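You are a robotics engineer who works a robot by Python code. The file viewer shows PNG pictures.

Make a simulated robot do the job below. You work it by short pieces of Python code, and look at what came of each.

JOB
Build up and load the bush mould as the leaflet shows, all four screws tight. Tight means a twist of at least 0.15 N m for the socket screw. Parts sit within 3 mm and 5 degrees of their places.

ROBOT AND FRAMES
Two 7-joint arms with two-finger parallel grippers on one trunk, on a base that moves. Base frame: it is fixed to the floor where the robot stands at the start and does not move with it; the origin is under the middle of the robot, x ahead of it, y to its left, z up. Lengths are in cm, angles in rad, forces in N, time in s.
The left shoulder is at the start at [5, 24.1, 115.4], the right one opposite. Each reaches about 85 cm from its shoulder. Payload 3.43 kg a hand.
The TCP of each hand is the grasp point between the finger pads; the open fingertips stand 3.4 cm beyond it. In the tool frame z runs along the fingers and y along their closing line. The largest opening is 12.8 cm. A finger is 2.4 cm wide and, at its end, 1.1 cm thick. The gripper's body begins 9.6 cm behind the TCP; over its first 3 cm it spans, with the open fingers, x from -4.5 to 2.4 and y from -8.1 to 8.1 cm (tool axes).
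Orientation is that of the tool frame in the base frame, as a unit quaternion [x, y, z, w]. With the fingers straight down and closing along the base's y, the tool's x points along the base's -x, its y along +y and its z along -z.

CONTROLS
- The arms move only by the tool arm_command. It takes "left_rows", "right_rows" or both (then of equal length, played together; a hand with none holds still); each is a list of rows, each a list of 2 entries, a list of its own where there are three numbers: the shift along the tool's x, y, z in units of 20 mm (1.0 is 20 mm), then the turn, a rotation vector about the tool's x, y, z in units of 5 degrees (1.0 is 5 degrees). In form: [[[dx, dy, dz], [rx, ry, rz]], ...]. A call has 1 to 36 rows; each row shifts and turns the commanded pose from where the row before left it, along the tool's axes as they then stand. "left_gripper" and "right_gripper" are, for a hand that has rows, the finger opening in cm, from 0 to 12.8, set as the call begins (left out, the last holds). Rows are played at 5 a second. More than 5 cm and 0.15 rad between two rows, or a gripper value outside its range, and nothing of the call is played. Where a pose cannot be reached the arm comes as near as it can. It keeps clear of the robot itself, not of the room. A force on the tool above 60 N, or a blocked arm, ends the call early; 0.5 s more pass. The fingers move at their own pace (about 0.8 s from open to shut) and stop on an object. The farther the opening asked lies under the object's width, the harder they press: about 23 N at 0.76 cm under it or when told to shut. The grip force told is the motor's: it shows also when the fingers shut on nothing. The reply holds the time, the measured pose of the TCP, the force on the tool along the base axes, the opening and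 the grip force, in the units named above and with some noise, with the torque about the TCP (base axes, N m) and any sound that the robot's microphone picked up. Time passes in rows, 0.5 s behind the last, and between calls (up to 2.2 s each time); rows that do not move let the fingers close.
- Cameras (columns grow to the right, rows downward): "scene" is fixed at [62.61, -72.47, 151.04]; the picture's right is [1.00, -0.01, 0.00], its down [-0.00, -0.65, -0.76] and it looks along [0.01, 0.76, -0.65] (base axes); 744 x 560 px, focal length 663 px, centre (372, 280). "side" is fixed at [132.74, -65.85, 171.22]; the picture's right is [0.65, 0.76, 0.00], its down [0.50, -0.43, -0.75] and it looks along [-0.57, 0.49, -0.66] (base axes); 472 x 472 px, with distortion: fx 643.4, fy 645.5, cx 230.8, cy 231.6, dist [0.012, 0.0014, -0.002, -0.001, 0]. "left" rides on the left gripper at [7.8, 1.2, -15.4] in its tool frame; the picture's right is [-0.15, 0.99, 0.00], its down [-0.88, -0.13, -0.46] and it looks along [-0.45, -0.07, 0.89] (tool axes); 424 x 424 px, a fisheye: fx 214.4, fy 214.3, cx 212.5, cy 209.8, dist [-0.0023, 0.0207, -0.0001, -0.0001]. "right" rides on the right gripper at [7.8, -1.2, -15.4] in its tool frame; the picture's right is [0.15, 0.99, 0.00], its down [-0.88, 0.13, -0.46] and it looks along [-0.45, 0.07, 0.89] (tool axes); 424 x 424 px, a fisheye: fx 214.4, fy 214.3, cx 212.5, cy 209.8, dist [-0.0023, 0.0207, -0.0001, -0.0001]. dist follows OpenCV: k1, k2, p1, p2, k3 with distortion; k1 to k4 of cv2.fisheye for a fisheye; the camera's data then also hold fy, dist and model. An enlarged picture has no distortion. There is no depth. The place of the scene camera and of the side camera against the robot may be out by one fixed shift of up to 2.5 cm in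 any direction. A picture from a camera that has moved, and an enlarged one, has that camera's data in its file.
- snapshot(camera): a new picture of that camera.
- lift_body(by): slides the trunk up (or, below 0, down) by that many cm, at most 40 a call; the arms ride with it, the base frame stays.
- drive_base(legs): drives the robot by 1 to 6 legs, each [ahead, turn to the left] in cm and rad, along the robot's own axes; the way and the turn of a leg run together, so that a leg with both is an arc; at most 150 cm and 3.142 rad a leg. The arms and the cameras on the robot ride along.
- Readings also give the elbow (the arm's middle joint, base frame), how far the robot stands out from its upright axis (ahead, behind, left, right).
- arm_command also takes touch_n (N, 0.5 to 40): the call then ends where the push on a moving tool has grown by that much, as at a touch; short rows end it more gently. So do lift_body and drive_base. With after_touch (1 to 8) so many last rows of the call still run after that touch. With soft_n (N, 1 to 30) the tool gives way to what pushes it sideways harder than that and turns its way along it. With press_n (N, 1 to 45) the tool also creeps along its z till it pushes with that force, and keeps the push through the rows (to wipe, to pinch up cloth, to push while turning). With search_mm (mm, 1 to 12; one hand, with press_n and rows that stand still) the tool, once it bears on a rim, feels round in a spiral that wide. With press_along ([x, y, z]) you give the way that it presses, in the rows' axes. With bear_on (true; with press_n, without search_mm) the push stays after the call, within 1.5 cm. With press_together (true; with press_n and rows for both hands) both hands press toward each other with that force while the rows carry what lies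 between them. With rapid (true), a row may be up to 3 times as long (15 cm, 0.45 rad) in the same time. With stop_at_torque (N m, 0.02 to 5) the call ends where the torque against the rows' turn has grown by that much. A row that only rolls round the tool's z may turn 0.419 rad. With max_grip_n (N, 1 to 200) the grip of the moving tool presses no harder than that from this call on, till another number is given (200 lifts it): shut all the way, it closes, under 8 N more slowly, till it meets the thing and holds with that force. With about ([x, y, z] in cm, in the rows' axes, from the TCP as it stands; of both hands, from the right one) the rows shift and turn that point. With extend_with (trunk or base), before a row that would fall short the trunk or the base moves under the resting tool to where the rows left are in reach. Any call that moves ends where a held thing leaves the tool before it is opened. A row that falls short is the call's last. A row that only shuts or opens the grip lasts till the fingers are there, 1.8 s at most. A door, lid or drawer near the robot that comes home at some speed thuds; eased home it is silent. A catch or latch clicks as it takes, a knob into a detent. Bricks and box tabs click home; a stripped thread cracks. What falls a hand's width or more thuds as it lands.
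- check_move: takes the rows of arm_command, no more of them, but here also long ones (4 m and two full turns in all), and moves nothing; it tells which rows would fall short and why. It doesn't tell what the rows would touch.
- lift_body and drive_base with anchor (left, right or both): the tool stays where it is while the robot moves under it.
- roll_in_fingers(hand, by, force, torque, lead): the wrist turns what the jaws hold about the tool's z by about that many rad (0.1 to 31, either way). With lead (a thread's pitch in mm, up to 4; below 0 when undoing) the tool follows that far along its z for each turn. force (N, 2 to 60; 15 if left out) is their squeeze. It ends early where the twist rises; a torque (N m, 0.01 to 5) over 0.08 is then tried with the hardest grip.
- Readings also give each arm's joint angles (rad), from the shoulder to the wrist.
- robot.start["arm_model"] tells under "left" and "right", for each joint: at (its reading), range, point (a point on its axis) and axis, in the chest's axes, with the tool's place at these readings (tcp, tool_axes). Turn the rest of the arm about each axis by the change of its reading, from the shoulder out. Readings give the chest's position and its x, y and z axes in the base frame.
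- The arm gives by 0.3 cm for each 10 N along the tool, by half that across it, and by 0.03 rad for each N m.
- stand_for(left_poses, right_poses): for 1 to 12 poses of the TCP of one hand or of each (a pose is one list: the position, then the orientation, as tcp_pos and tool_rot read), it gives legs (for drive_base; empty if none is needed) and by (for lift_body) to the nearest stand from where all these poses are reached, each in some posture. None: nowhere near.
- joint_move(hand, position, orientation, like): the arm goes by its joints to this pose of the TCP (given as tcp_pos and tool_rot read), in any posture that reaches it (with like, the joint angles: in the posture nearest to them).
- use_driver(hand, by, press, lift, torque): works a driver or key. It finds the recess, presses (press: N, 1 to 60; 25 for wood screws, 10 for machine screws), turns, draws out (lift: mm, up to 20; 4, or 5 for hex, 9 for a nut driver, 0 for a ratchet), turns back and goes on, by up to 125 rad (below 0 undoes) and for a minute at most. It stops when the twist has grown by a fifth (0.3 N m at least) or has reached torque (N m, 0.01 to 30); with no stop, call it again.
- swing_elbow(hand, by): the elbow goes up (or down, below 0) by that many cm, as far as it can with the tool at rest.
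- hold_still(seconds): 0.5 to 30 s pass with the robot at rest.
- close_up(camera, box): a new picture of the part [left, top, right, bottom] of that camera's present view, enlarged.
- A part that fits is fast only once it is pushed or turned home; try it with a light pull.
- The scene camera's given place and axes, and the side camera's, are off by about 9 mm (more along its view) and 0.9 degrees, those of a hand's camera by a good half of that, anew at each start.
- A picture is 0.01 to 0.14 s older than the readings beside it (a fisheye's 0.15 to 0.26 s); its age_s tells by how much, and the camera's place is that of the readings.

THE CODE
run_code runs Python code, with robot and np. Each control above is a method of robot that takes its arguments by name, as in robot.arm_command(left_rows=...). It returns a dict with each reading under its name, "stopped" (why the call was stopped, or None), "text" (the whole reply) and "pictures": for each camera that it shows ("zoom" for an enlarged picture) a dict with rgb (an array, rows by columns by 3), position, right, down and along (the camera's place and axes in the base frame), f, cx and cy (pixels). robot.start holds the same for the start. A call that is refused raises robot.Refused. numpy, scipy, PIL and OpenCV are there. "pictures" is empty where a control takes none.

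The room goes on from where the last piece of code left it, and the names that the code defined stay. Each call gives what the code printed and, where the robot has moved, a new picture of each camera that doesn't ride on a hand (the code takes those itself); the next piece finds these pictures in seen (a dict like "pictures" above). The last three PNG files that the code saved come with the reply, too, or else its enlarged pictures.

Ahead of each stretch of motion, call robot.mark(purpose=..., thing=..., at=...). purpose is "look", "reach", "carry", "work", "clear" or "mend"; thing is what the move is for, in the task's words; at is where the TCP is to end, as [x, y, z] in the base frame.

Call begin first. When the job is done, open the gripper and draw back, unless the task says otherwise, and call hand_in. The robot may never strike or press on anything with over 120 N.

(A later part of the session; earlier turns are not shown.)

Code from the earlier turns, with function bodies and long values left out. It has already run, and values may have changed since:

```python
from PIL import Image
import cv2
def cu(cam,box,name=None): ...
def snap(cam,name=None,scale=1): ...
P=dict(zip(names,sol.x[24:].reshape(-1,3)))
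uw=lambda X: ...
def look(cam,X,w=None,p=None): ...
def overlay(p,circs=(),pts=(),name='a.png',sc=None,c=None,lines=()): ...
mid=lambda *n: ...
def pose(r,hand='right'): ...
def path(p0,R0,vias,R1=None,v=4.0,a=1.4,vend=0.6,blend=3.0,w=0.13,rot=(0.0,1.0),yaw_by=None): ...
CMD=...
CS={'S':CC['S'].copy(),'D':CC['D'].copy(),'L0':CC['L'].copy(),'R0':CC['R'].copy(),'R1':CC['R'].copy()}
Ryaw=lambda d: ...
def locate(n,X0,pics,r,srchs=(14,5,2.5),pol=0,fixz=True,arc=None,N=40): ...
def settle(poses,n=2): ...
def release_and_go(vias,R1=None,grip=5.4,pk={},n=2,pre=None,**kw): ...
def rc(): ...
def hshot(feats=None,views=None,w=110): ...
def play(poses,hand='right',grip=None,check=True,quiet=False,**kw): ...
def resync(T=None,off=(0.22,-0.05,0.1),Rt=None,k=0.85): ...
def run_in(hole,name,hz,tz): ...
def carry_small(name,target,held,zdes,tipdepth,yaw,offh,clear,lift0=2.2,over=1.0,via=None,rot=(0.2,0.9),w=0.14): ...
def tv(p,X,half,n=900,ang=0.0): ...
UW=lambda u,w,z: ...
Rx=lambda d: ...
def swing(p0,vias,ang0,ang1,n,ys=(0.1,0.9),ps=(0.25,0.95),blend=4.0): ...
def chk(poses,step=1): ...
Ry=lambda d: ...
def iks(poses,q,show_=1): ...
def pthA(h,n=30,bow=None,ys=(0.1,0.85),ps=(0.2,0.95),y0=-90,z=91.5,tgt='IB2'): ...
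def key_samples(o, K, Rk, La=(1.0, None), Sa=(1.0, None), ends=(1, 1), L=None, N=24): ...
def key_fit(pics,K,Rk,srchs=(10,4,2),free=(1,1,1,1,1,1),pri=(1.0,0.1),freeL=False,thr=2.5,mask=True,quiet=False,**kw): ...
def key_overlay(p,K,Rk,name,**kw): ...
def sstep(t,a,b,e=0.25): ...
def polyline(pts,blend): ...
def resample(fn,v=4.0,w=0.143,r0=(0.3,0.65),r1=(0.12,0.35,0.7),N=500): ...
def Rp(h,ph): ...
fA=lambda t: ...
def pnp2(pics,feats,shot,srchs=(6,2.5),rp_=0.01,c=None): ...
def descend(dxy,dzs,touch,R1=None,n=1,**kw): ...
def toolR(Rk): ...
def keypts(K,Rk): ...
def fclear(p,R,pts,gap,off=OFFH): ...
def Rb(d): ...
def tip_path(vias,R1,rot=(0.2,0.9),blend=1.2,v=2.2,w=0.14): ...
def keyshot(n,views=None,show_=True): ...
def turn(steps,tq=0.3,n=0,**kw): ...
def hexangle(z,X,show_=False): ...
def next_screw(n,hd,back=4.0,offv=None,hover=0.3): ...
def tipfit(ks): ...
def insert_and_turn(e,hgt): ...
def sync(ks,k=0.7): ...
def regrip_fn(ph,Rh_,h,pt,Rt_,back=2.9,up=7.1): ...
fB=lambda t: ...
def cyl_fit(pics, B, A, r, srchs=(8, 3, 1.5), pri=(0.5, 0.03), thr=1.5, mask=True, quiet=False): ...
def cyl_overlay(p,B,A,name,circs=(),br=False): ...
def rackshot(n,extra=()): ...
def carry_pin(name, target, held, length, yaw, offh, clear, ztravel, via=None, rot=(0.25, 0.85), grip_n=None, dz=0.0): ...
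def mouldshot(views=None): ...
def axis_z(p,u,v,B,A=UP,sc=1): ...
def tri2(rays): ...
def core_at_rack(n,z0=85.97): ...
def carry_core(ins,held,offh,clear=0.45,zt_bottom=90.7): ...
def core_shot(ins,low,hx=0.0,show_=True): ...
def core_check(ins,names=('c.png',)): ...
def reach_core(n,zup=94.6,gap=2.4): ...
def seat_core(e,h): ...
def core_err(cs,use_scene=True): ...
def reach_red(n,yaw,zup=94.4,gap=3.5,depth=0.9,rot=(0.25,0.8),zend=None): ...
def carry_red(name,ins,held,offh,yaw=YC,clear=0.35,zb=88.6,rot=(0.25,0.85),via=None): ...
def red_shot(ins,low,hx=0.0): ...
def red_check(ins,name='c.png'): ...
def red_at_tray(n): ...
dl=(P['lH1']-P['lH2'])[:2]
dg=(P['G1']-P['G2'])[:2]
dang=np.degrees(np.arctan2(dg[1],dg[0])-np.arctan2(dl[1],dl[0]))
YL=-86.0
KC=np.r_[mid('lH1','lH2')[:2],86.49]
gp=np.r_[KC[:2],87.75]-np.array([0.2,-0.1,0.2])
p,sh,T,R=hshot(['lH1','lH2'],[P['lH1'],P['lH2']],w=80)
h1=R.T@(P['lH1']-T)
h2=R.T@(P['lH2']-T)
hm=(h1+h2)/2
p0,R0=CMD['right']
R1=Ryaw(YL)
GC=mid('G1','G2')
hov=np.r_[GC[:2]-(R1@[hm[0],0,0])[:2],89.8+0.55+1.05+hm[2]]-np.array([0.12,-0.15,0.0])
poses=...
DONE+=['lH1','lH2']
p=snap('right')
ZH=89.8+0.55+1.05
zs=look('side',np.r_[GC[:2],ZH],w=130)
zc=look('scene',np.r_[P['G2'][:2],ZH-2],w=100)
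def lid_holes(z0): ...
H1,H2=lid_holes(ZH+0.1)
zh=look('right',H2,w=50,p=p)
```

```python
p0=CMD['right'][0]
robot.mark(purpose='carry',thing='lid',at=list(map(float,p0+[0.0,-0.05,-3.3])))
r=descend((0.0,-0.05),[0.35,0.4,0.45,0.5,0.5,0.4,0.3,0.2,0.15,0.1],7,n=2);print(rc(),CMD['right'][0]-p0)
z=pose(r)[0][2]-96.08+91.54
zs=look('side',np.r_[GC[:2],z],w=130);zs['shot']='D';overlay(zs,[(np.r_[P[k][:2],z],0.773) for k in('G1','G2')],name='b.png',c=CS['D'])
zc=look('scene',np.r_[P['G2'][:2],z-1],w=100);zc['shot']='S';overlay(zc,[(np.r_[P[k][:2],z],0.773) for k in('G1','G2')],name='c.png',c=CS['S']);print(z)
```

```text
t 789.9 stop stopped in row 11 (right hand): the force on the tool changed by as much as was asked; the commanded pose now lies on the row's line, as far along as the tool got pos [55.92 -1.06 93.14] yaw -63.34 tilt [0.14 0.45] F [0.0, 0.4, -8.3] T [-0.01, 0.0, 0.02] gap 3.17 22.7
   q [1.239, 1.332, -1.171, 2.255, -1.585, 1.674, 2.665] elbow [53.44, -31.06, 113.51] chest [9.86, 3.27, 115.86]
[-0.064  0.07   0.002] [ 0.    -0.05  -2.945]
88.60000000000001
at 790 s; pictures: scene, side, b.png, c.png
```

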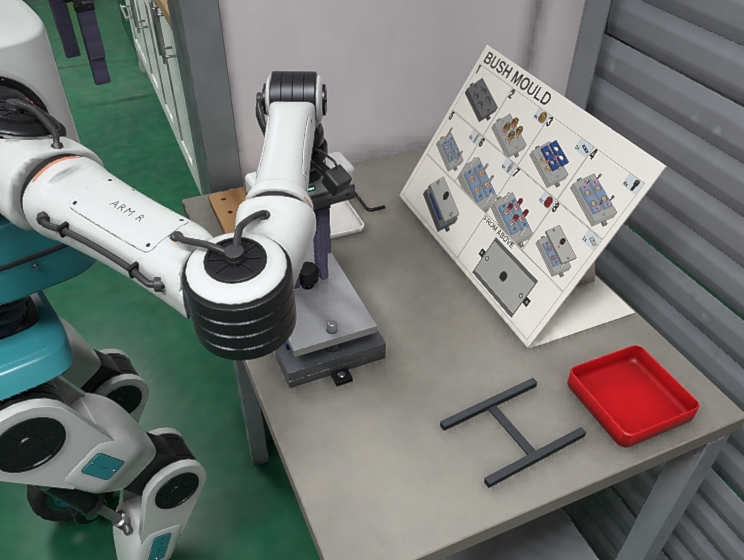

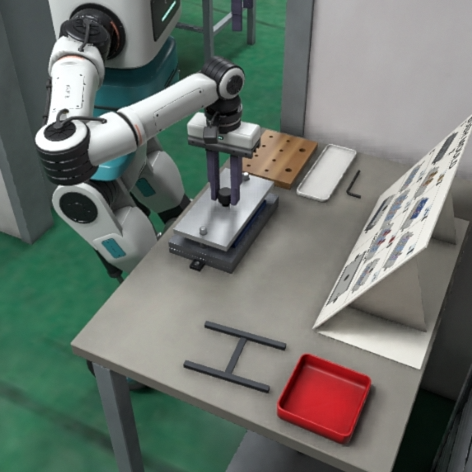

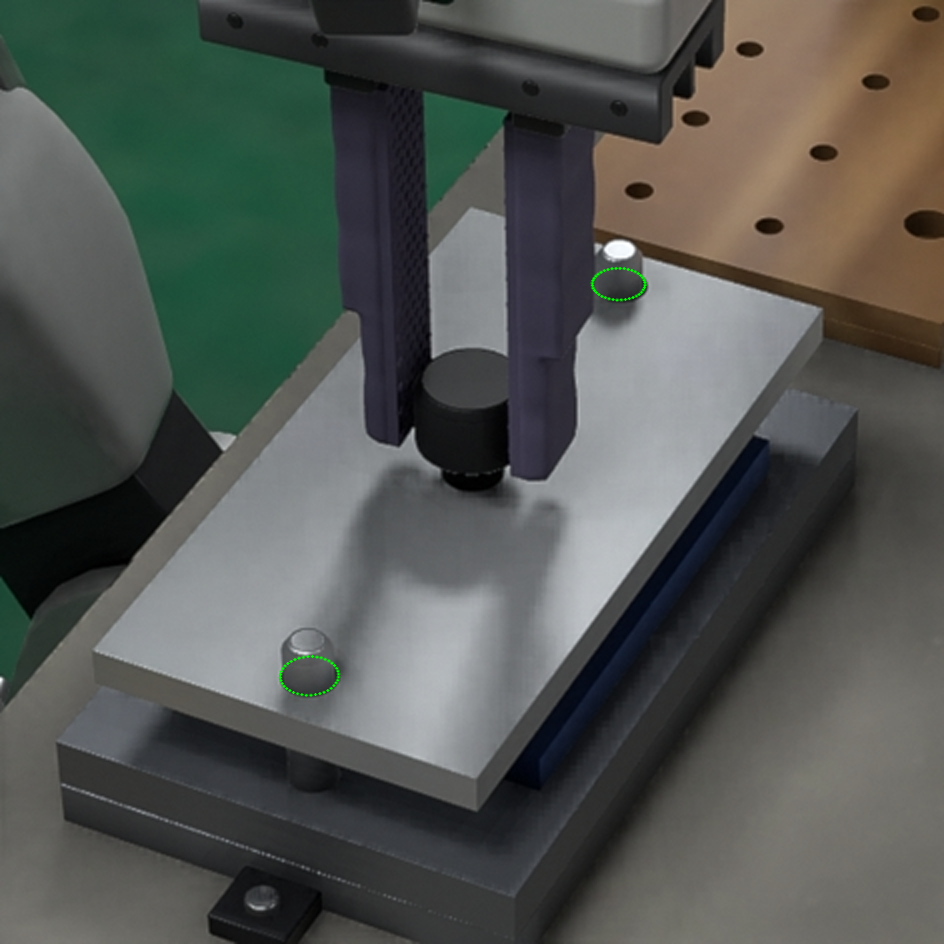

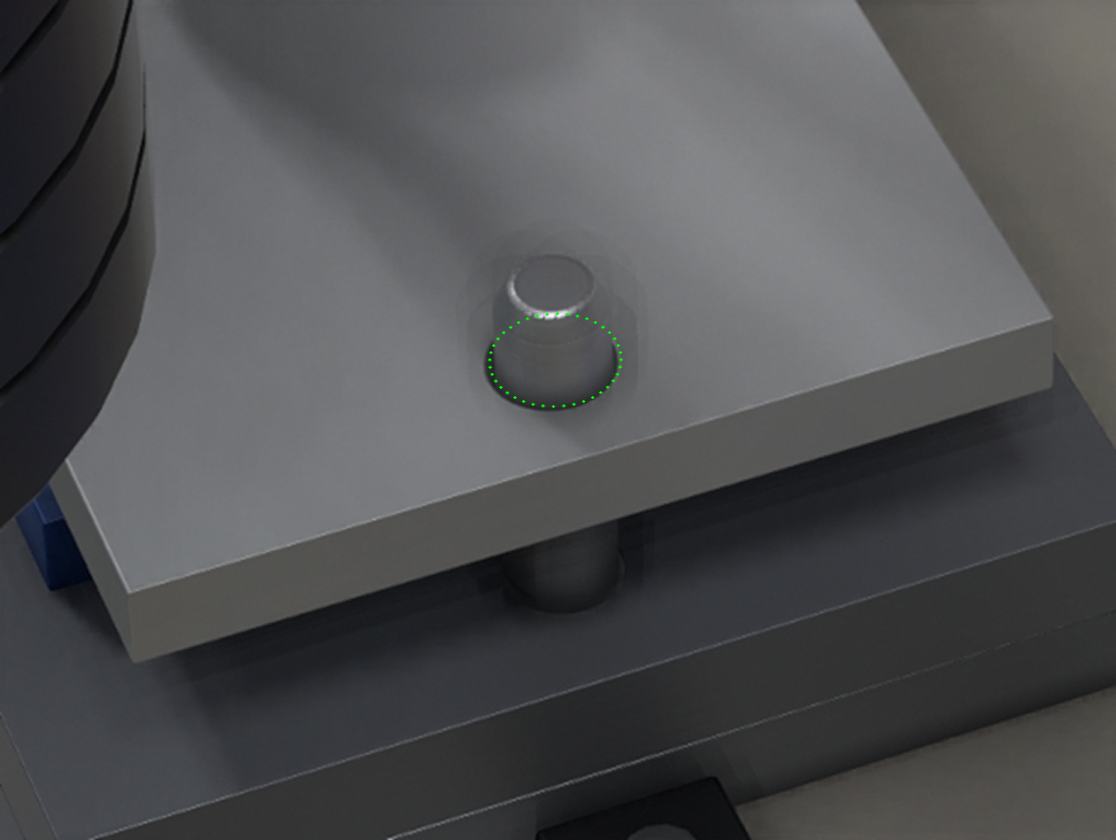

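```python
p0,R0=CMD['right']
r=play(settle([(p0+[0,0,-0.12],R0),(p0+[0,0,-0.22],R0)],1));print(rc())
```

```text
t 790.6 stop None pos [55.92 -1.07 93.15] yaw -63.34 tilt [0.14 0.45] F [0.4, 2.1, -3.8] T [0.0, 0.07, -0.03] gap 3.17 22.5
   q [1.237, 1.333, -1.171, 2.257, -1.587, 1.672, 2.665] elbow [53.26, -30.88, 113.45] chest [9.85, 3.28, 115.87]
[-0.064  0.06   0.232]
at 791 s; pictures: scene, side
```

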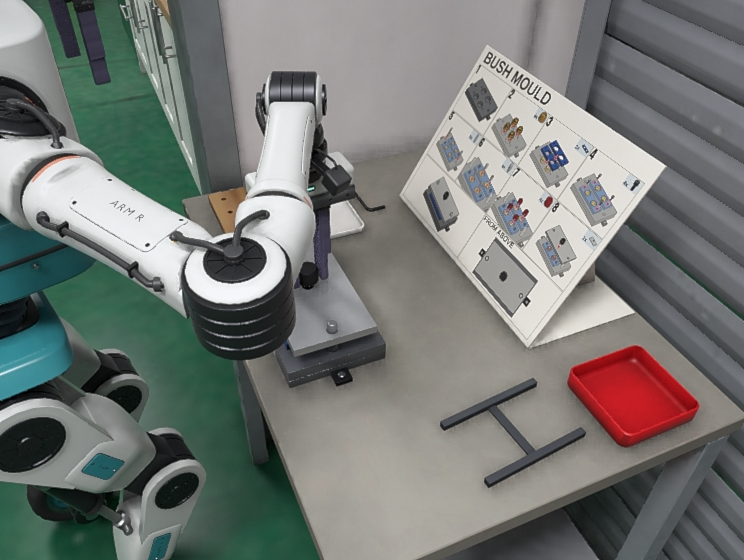

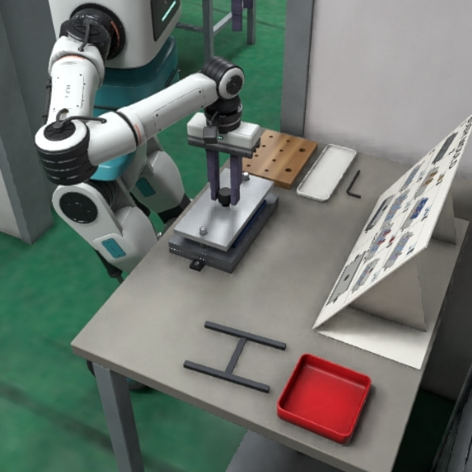

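```python
p0,R0=CMD['right'];end=np.array([54.0,-12.0,108.0])
robot.mark(purpose='clear',thing='lid',at=list(map(float,end)))
r=release_and_go([np.r_[p0[:2],103.0],end],Ryaw(-66),grip=6.0,pk=dict(blend=[5.0],rot=(0.35,1.0),vend=0.5))
ZL=88.55
zs=look('side',np.r_[GC[:2],ZL-1],w=130);zs['shot']='D';overlay(zs,[(np.r_[P[k][:2],ZL],0.773) for k in('G1','G2')]+[(np.r_[P[k][:2],89.8],0.45) for k in('G1','G2')],name='b.png',c=CS['D'])
zc=look('scene',np.r_[GC[:2],ZL-2],w=220);zc['shot']='S';overlay(zc,[(np.r_[P[k][:2],ZL],0.773) for k in('G1','G2')],name='c.png',c=CS['S'])
p=snap('right');Image.fromarray(cv2.resize(p['rgb'],None,fx=2,fy=2,interpolation=cv2.INTER_CUBIC)).save('a.png')
```

```text
t 794.2 stop None pos [ 53.71 -12.09 107.95] yaw -43.18 tilt [0.28 0.38] F [0.2, -0.3, 0.6] T [0.05, 0.01, 0.01] gap 5.97 0.1
   q [1.19, 1.662, -0.578, 2.257, -1.129, 2.004, 2.117] elbow [46.25, -37.68, 118.03] chest [9.82, 3.36, 115.98]
at 794 s; pictures: scene, side, b.png, c.png, a.png
```

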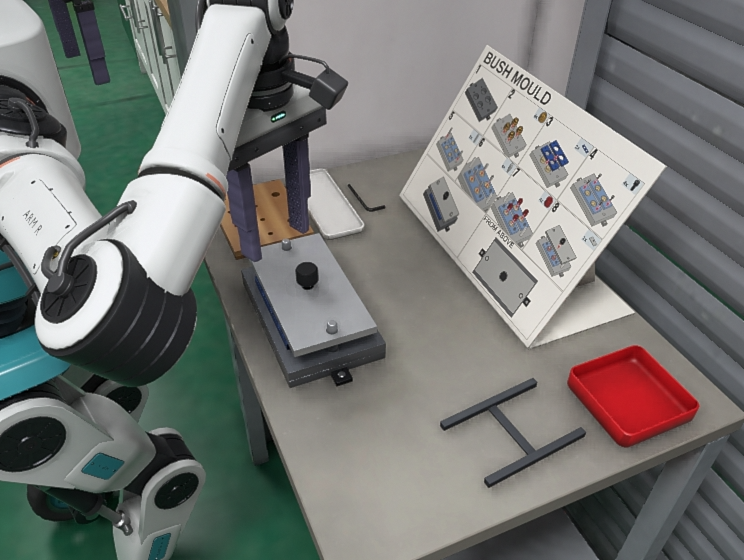

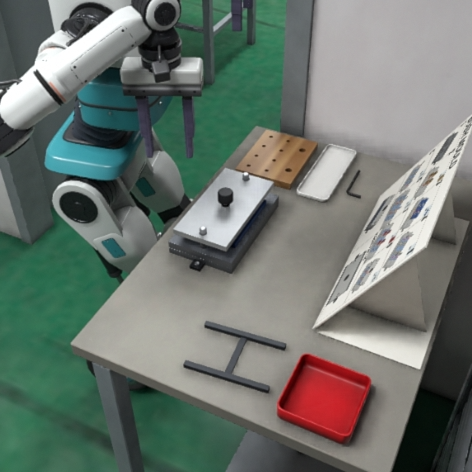

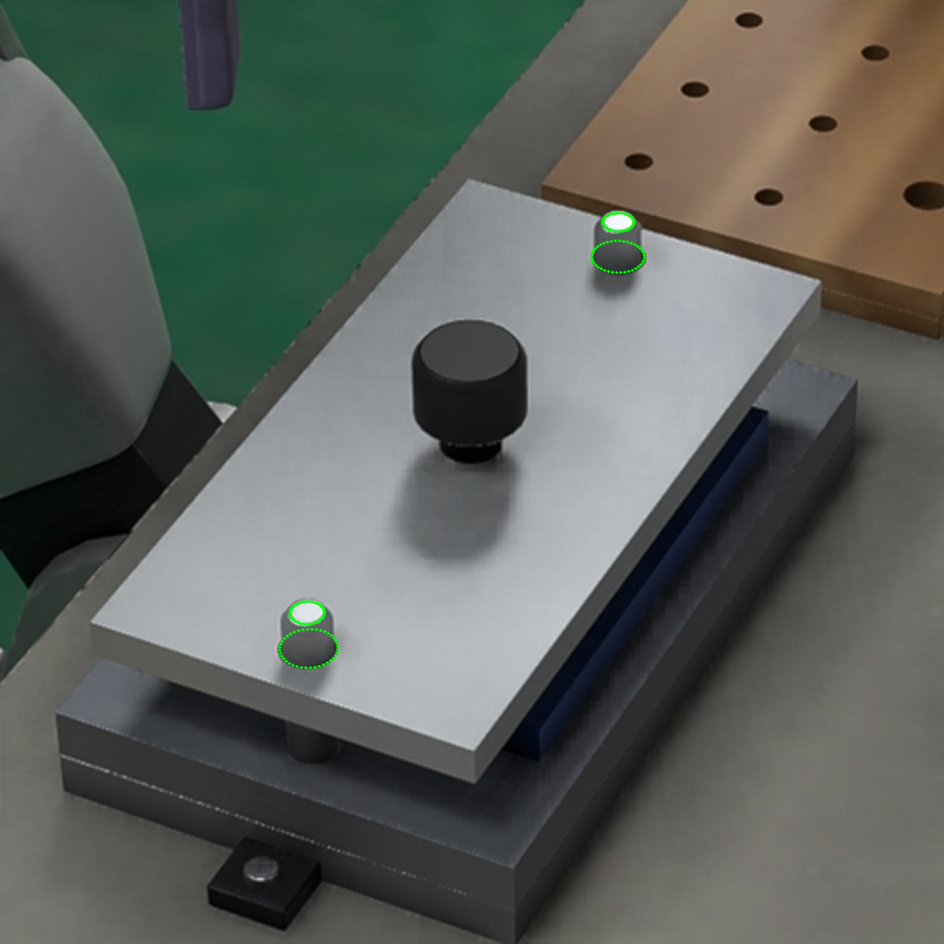

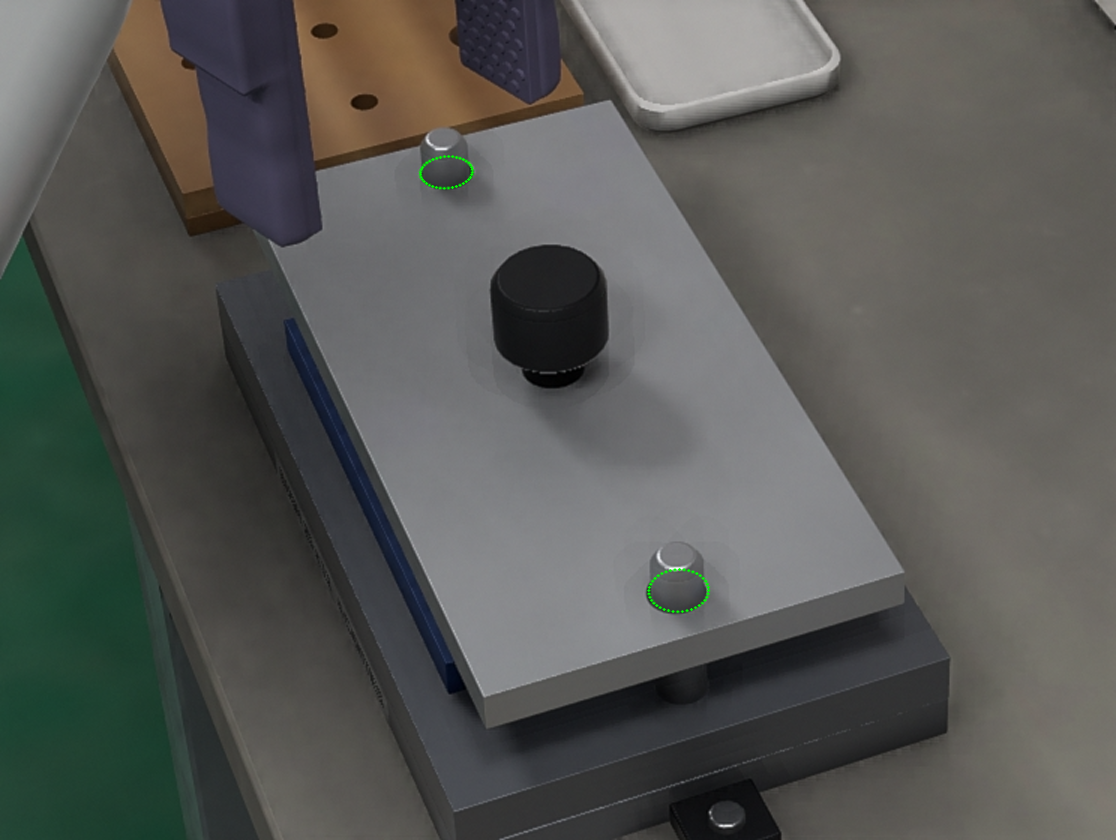

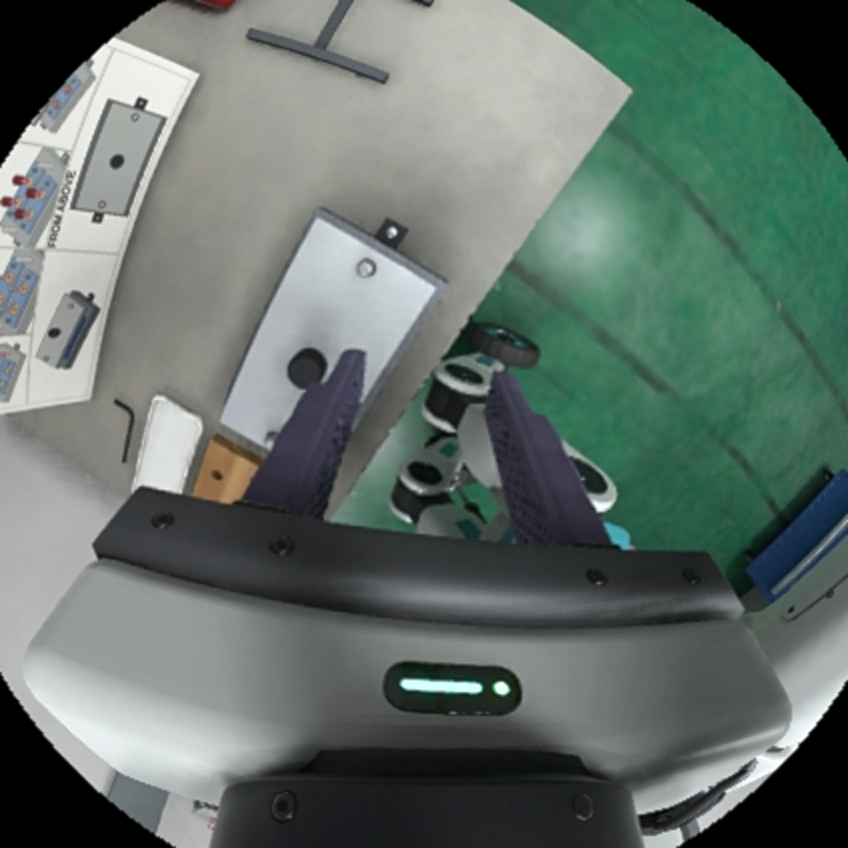

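```python
z=cu('scene',[405,170,485,240]);Image.fromarray(z['rgb']).save('a.png')
s0=robot.start['pictures'];sn={k:snap(k) for k in('scene','side')}
a=np.hstack([s0['scene']['rgb'],sn['scene']['rgb']]);Image.fromarray(a).save('b.png')
a=np.hstack([s0['side']['rgb'],sn['side']['rgb']]);Image.fromarray(cv2.resize(a,None,fx=1.5,fy=1.5,interpolation=cv2.INTER_CUBIC)).save('c.png')
```

```text
at 794 s; pictures: a.png, b.png, c.png
```

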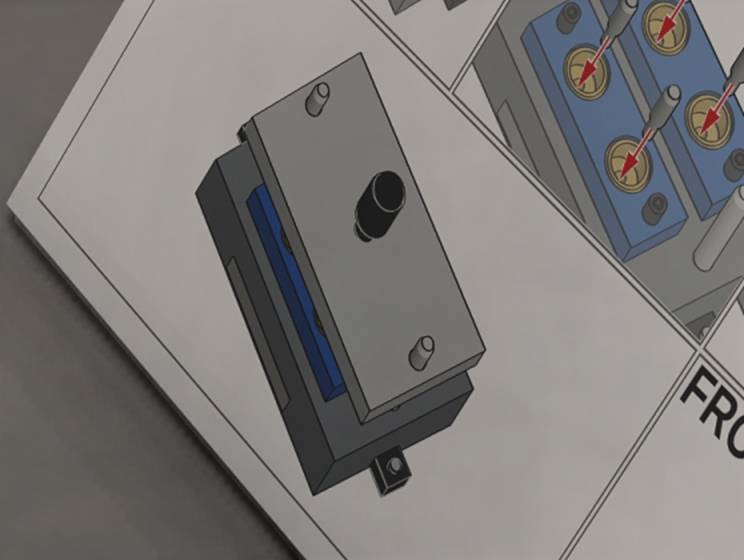

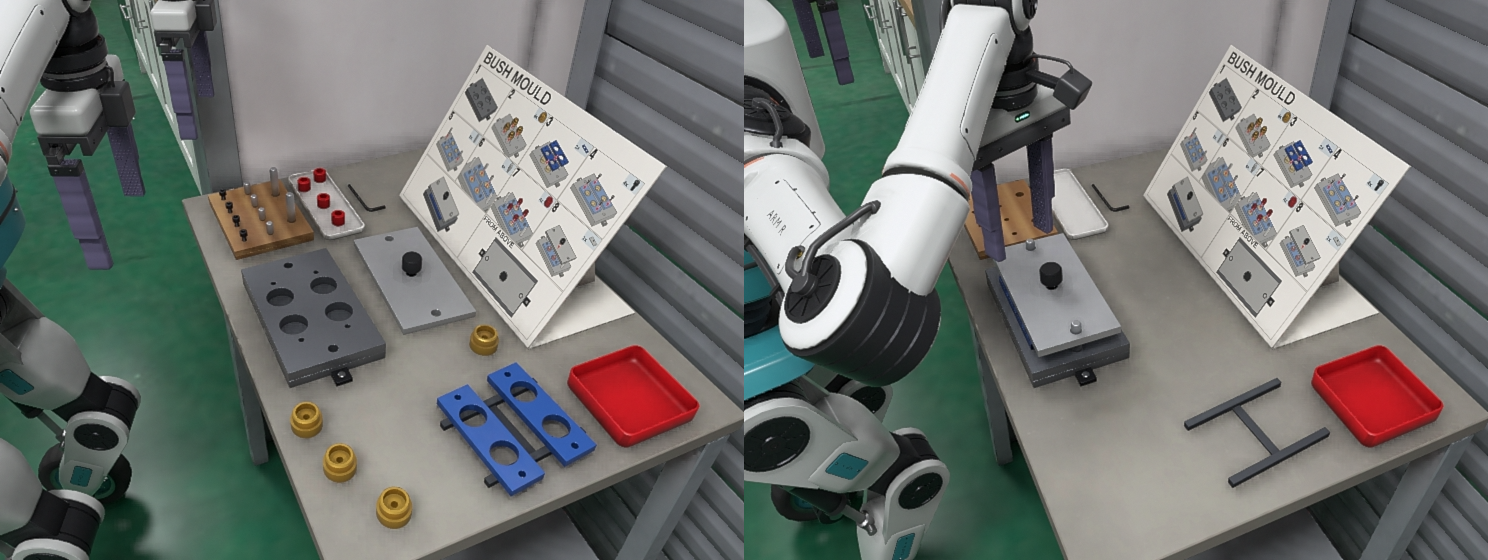

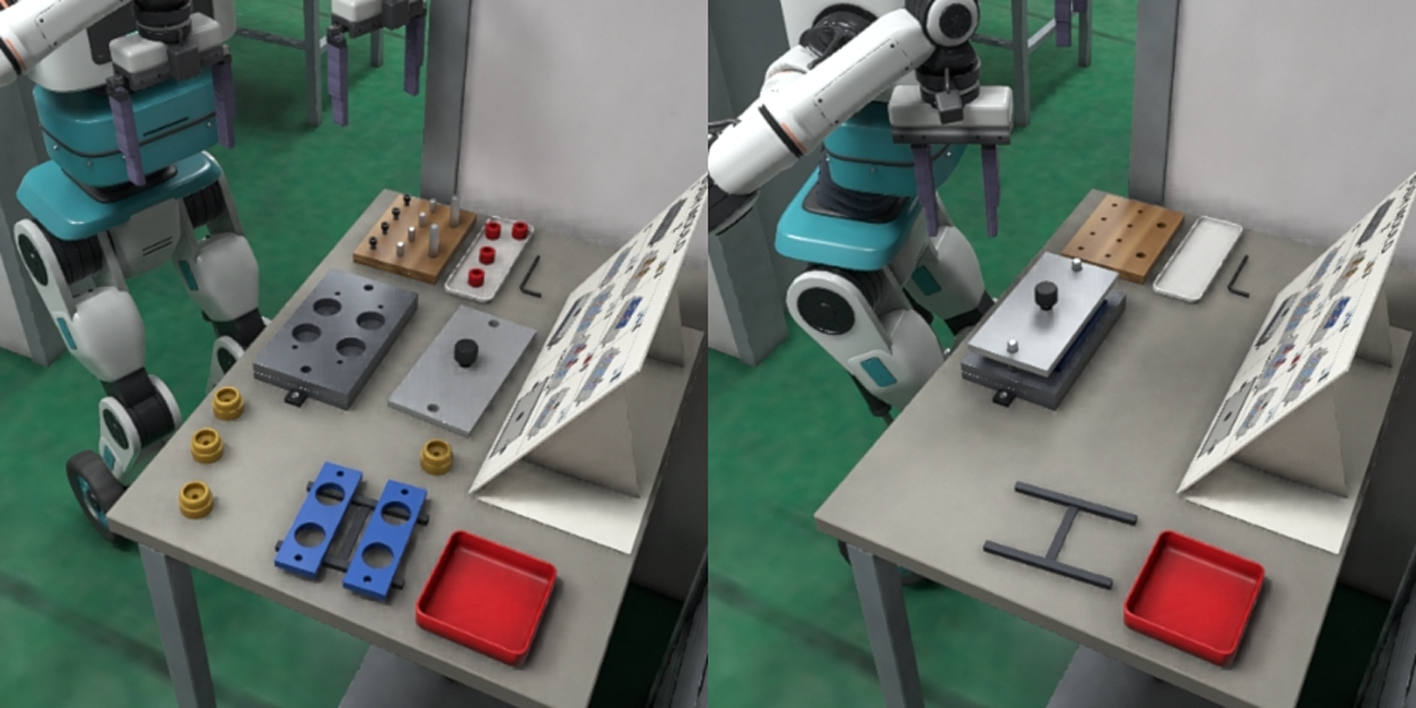

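```python
z=cu('scene',[418,172,468,236]);im=z['rgb'];print(im.shape)
z=cu('scene',[422,200,462,230]);Image.fromarray(cv2.resize(z['rgb'],None,fx=1.5,fy=1.5,interpolation=cv2.INTER_CUBIC)).save('a.png')
z=cu('scene',[422,174,462,204]);Image.fromarray(cv2.resize(z['rgb'],None,fx=1.5,fy=1.5,interpolation=cv2.INTER_CUBIC)).save('b.png')
# measured corner heights of the real lid
zs=look('side',np.r_[P['G2'][:2],87.5],w=80);zs['shot']='D'
uc,wc=uw(mid('G1','G2'));L=[]
for zz in(88.53,87.33):
    L+=[(UW(uc-5.75,wc-11.2,zz),UW(uc+5.75,wc-11.2,zz)),(UW(uc+5.75,wc-11.2,zz),UW(uc+5.75,wc,zz))]
overlay(zs,name='c.png',c=CS['D'],lines=L)
```

```text
(560, 744, 3)
at 794 s; pictures: a.png, b.png, c.png
```

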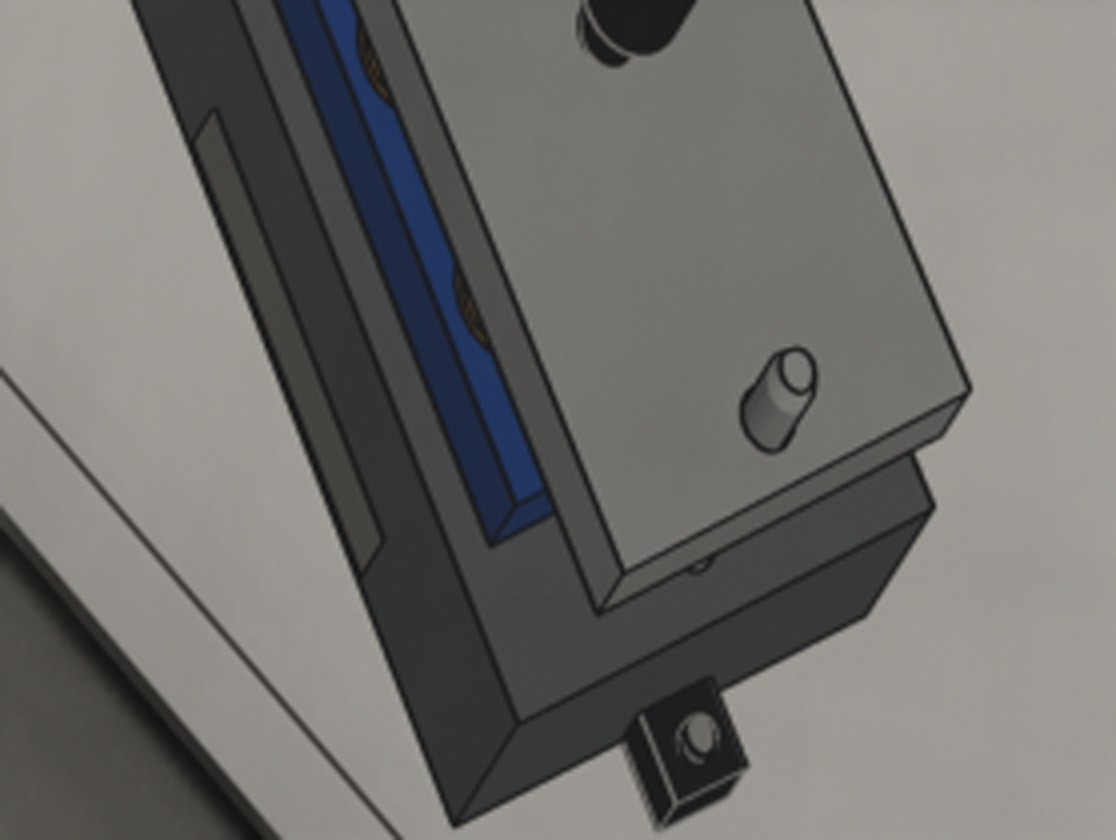

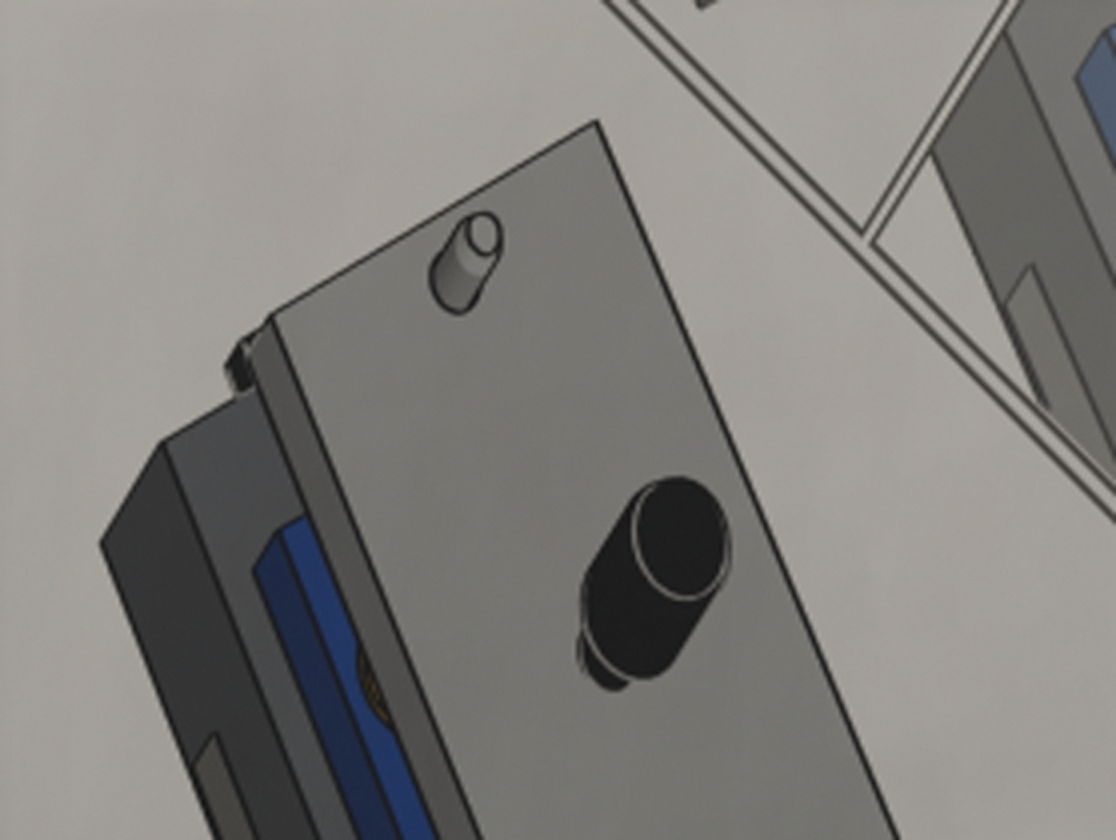

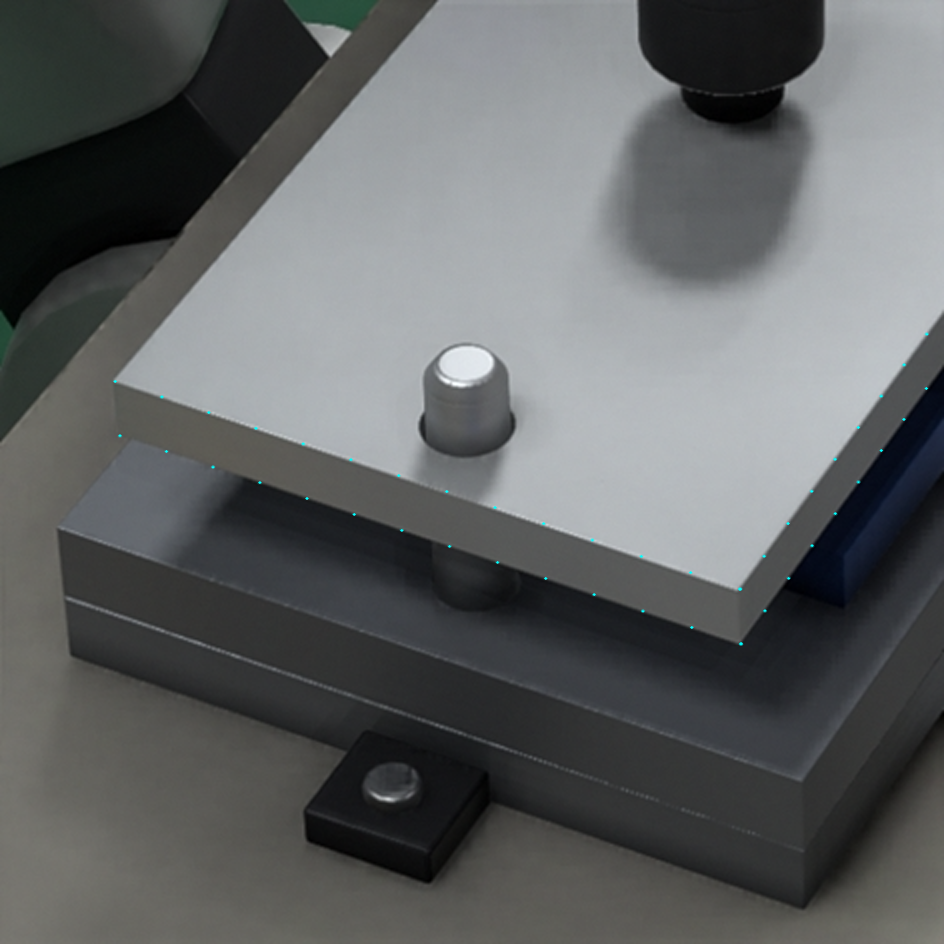

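Request:
hand_in()

```text
Handed in.
```

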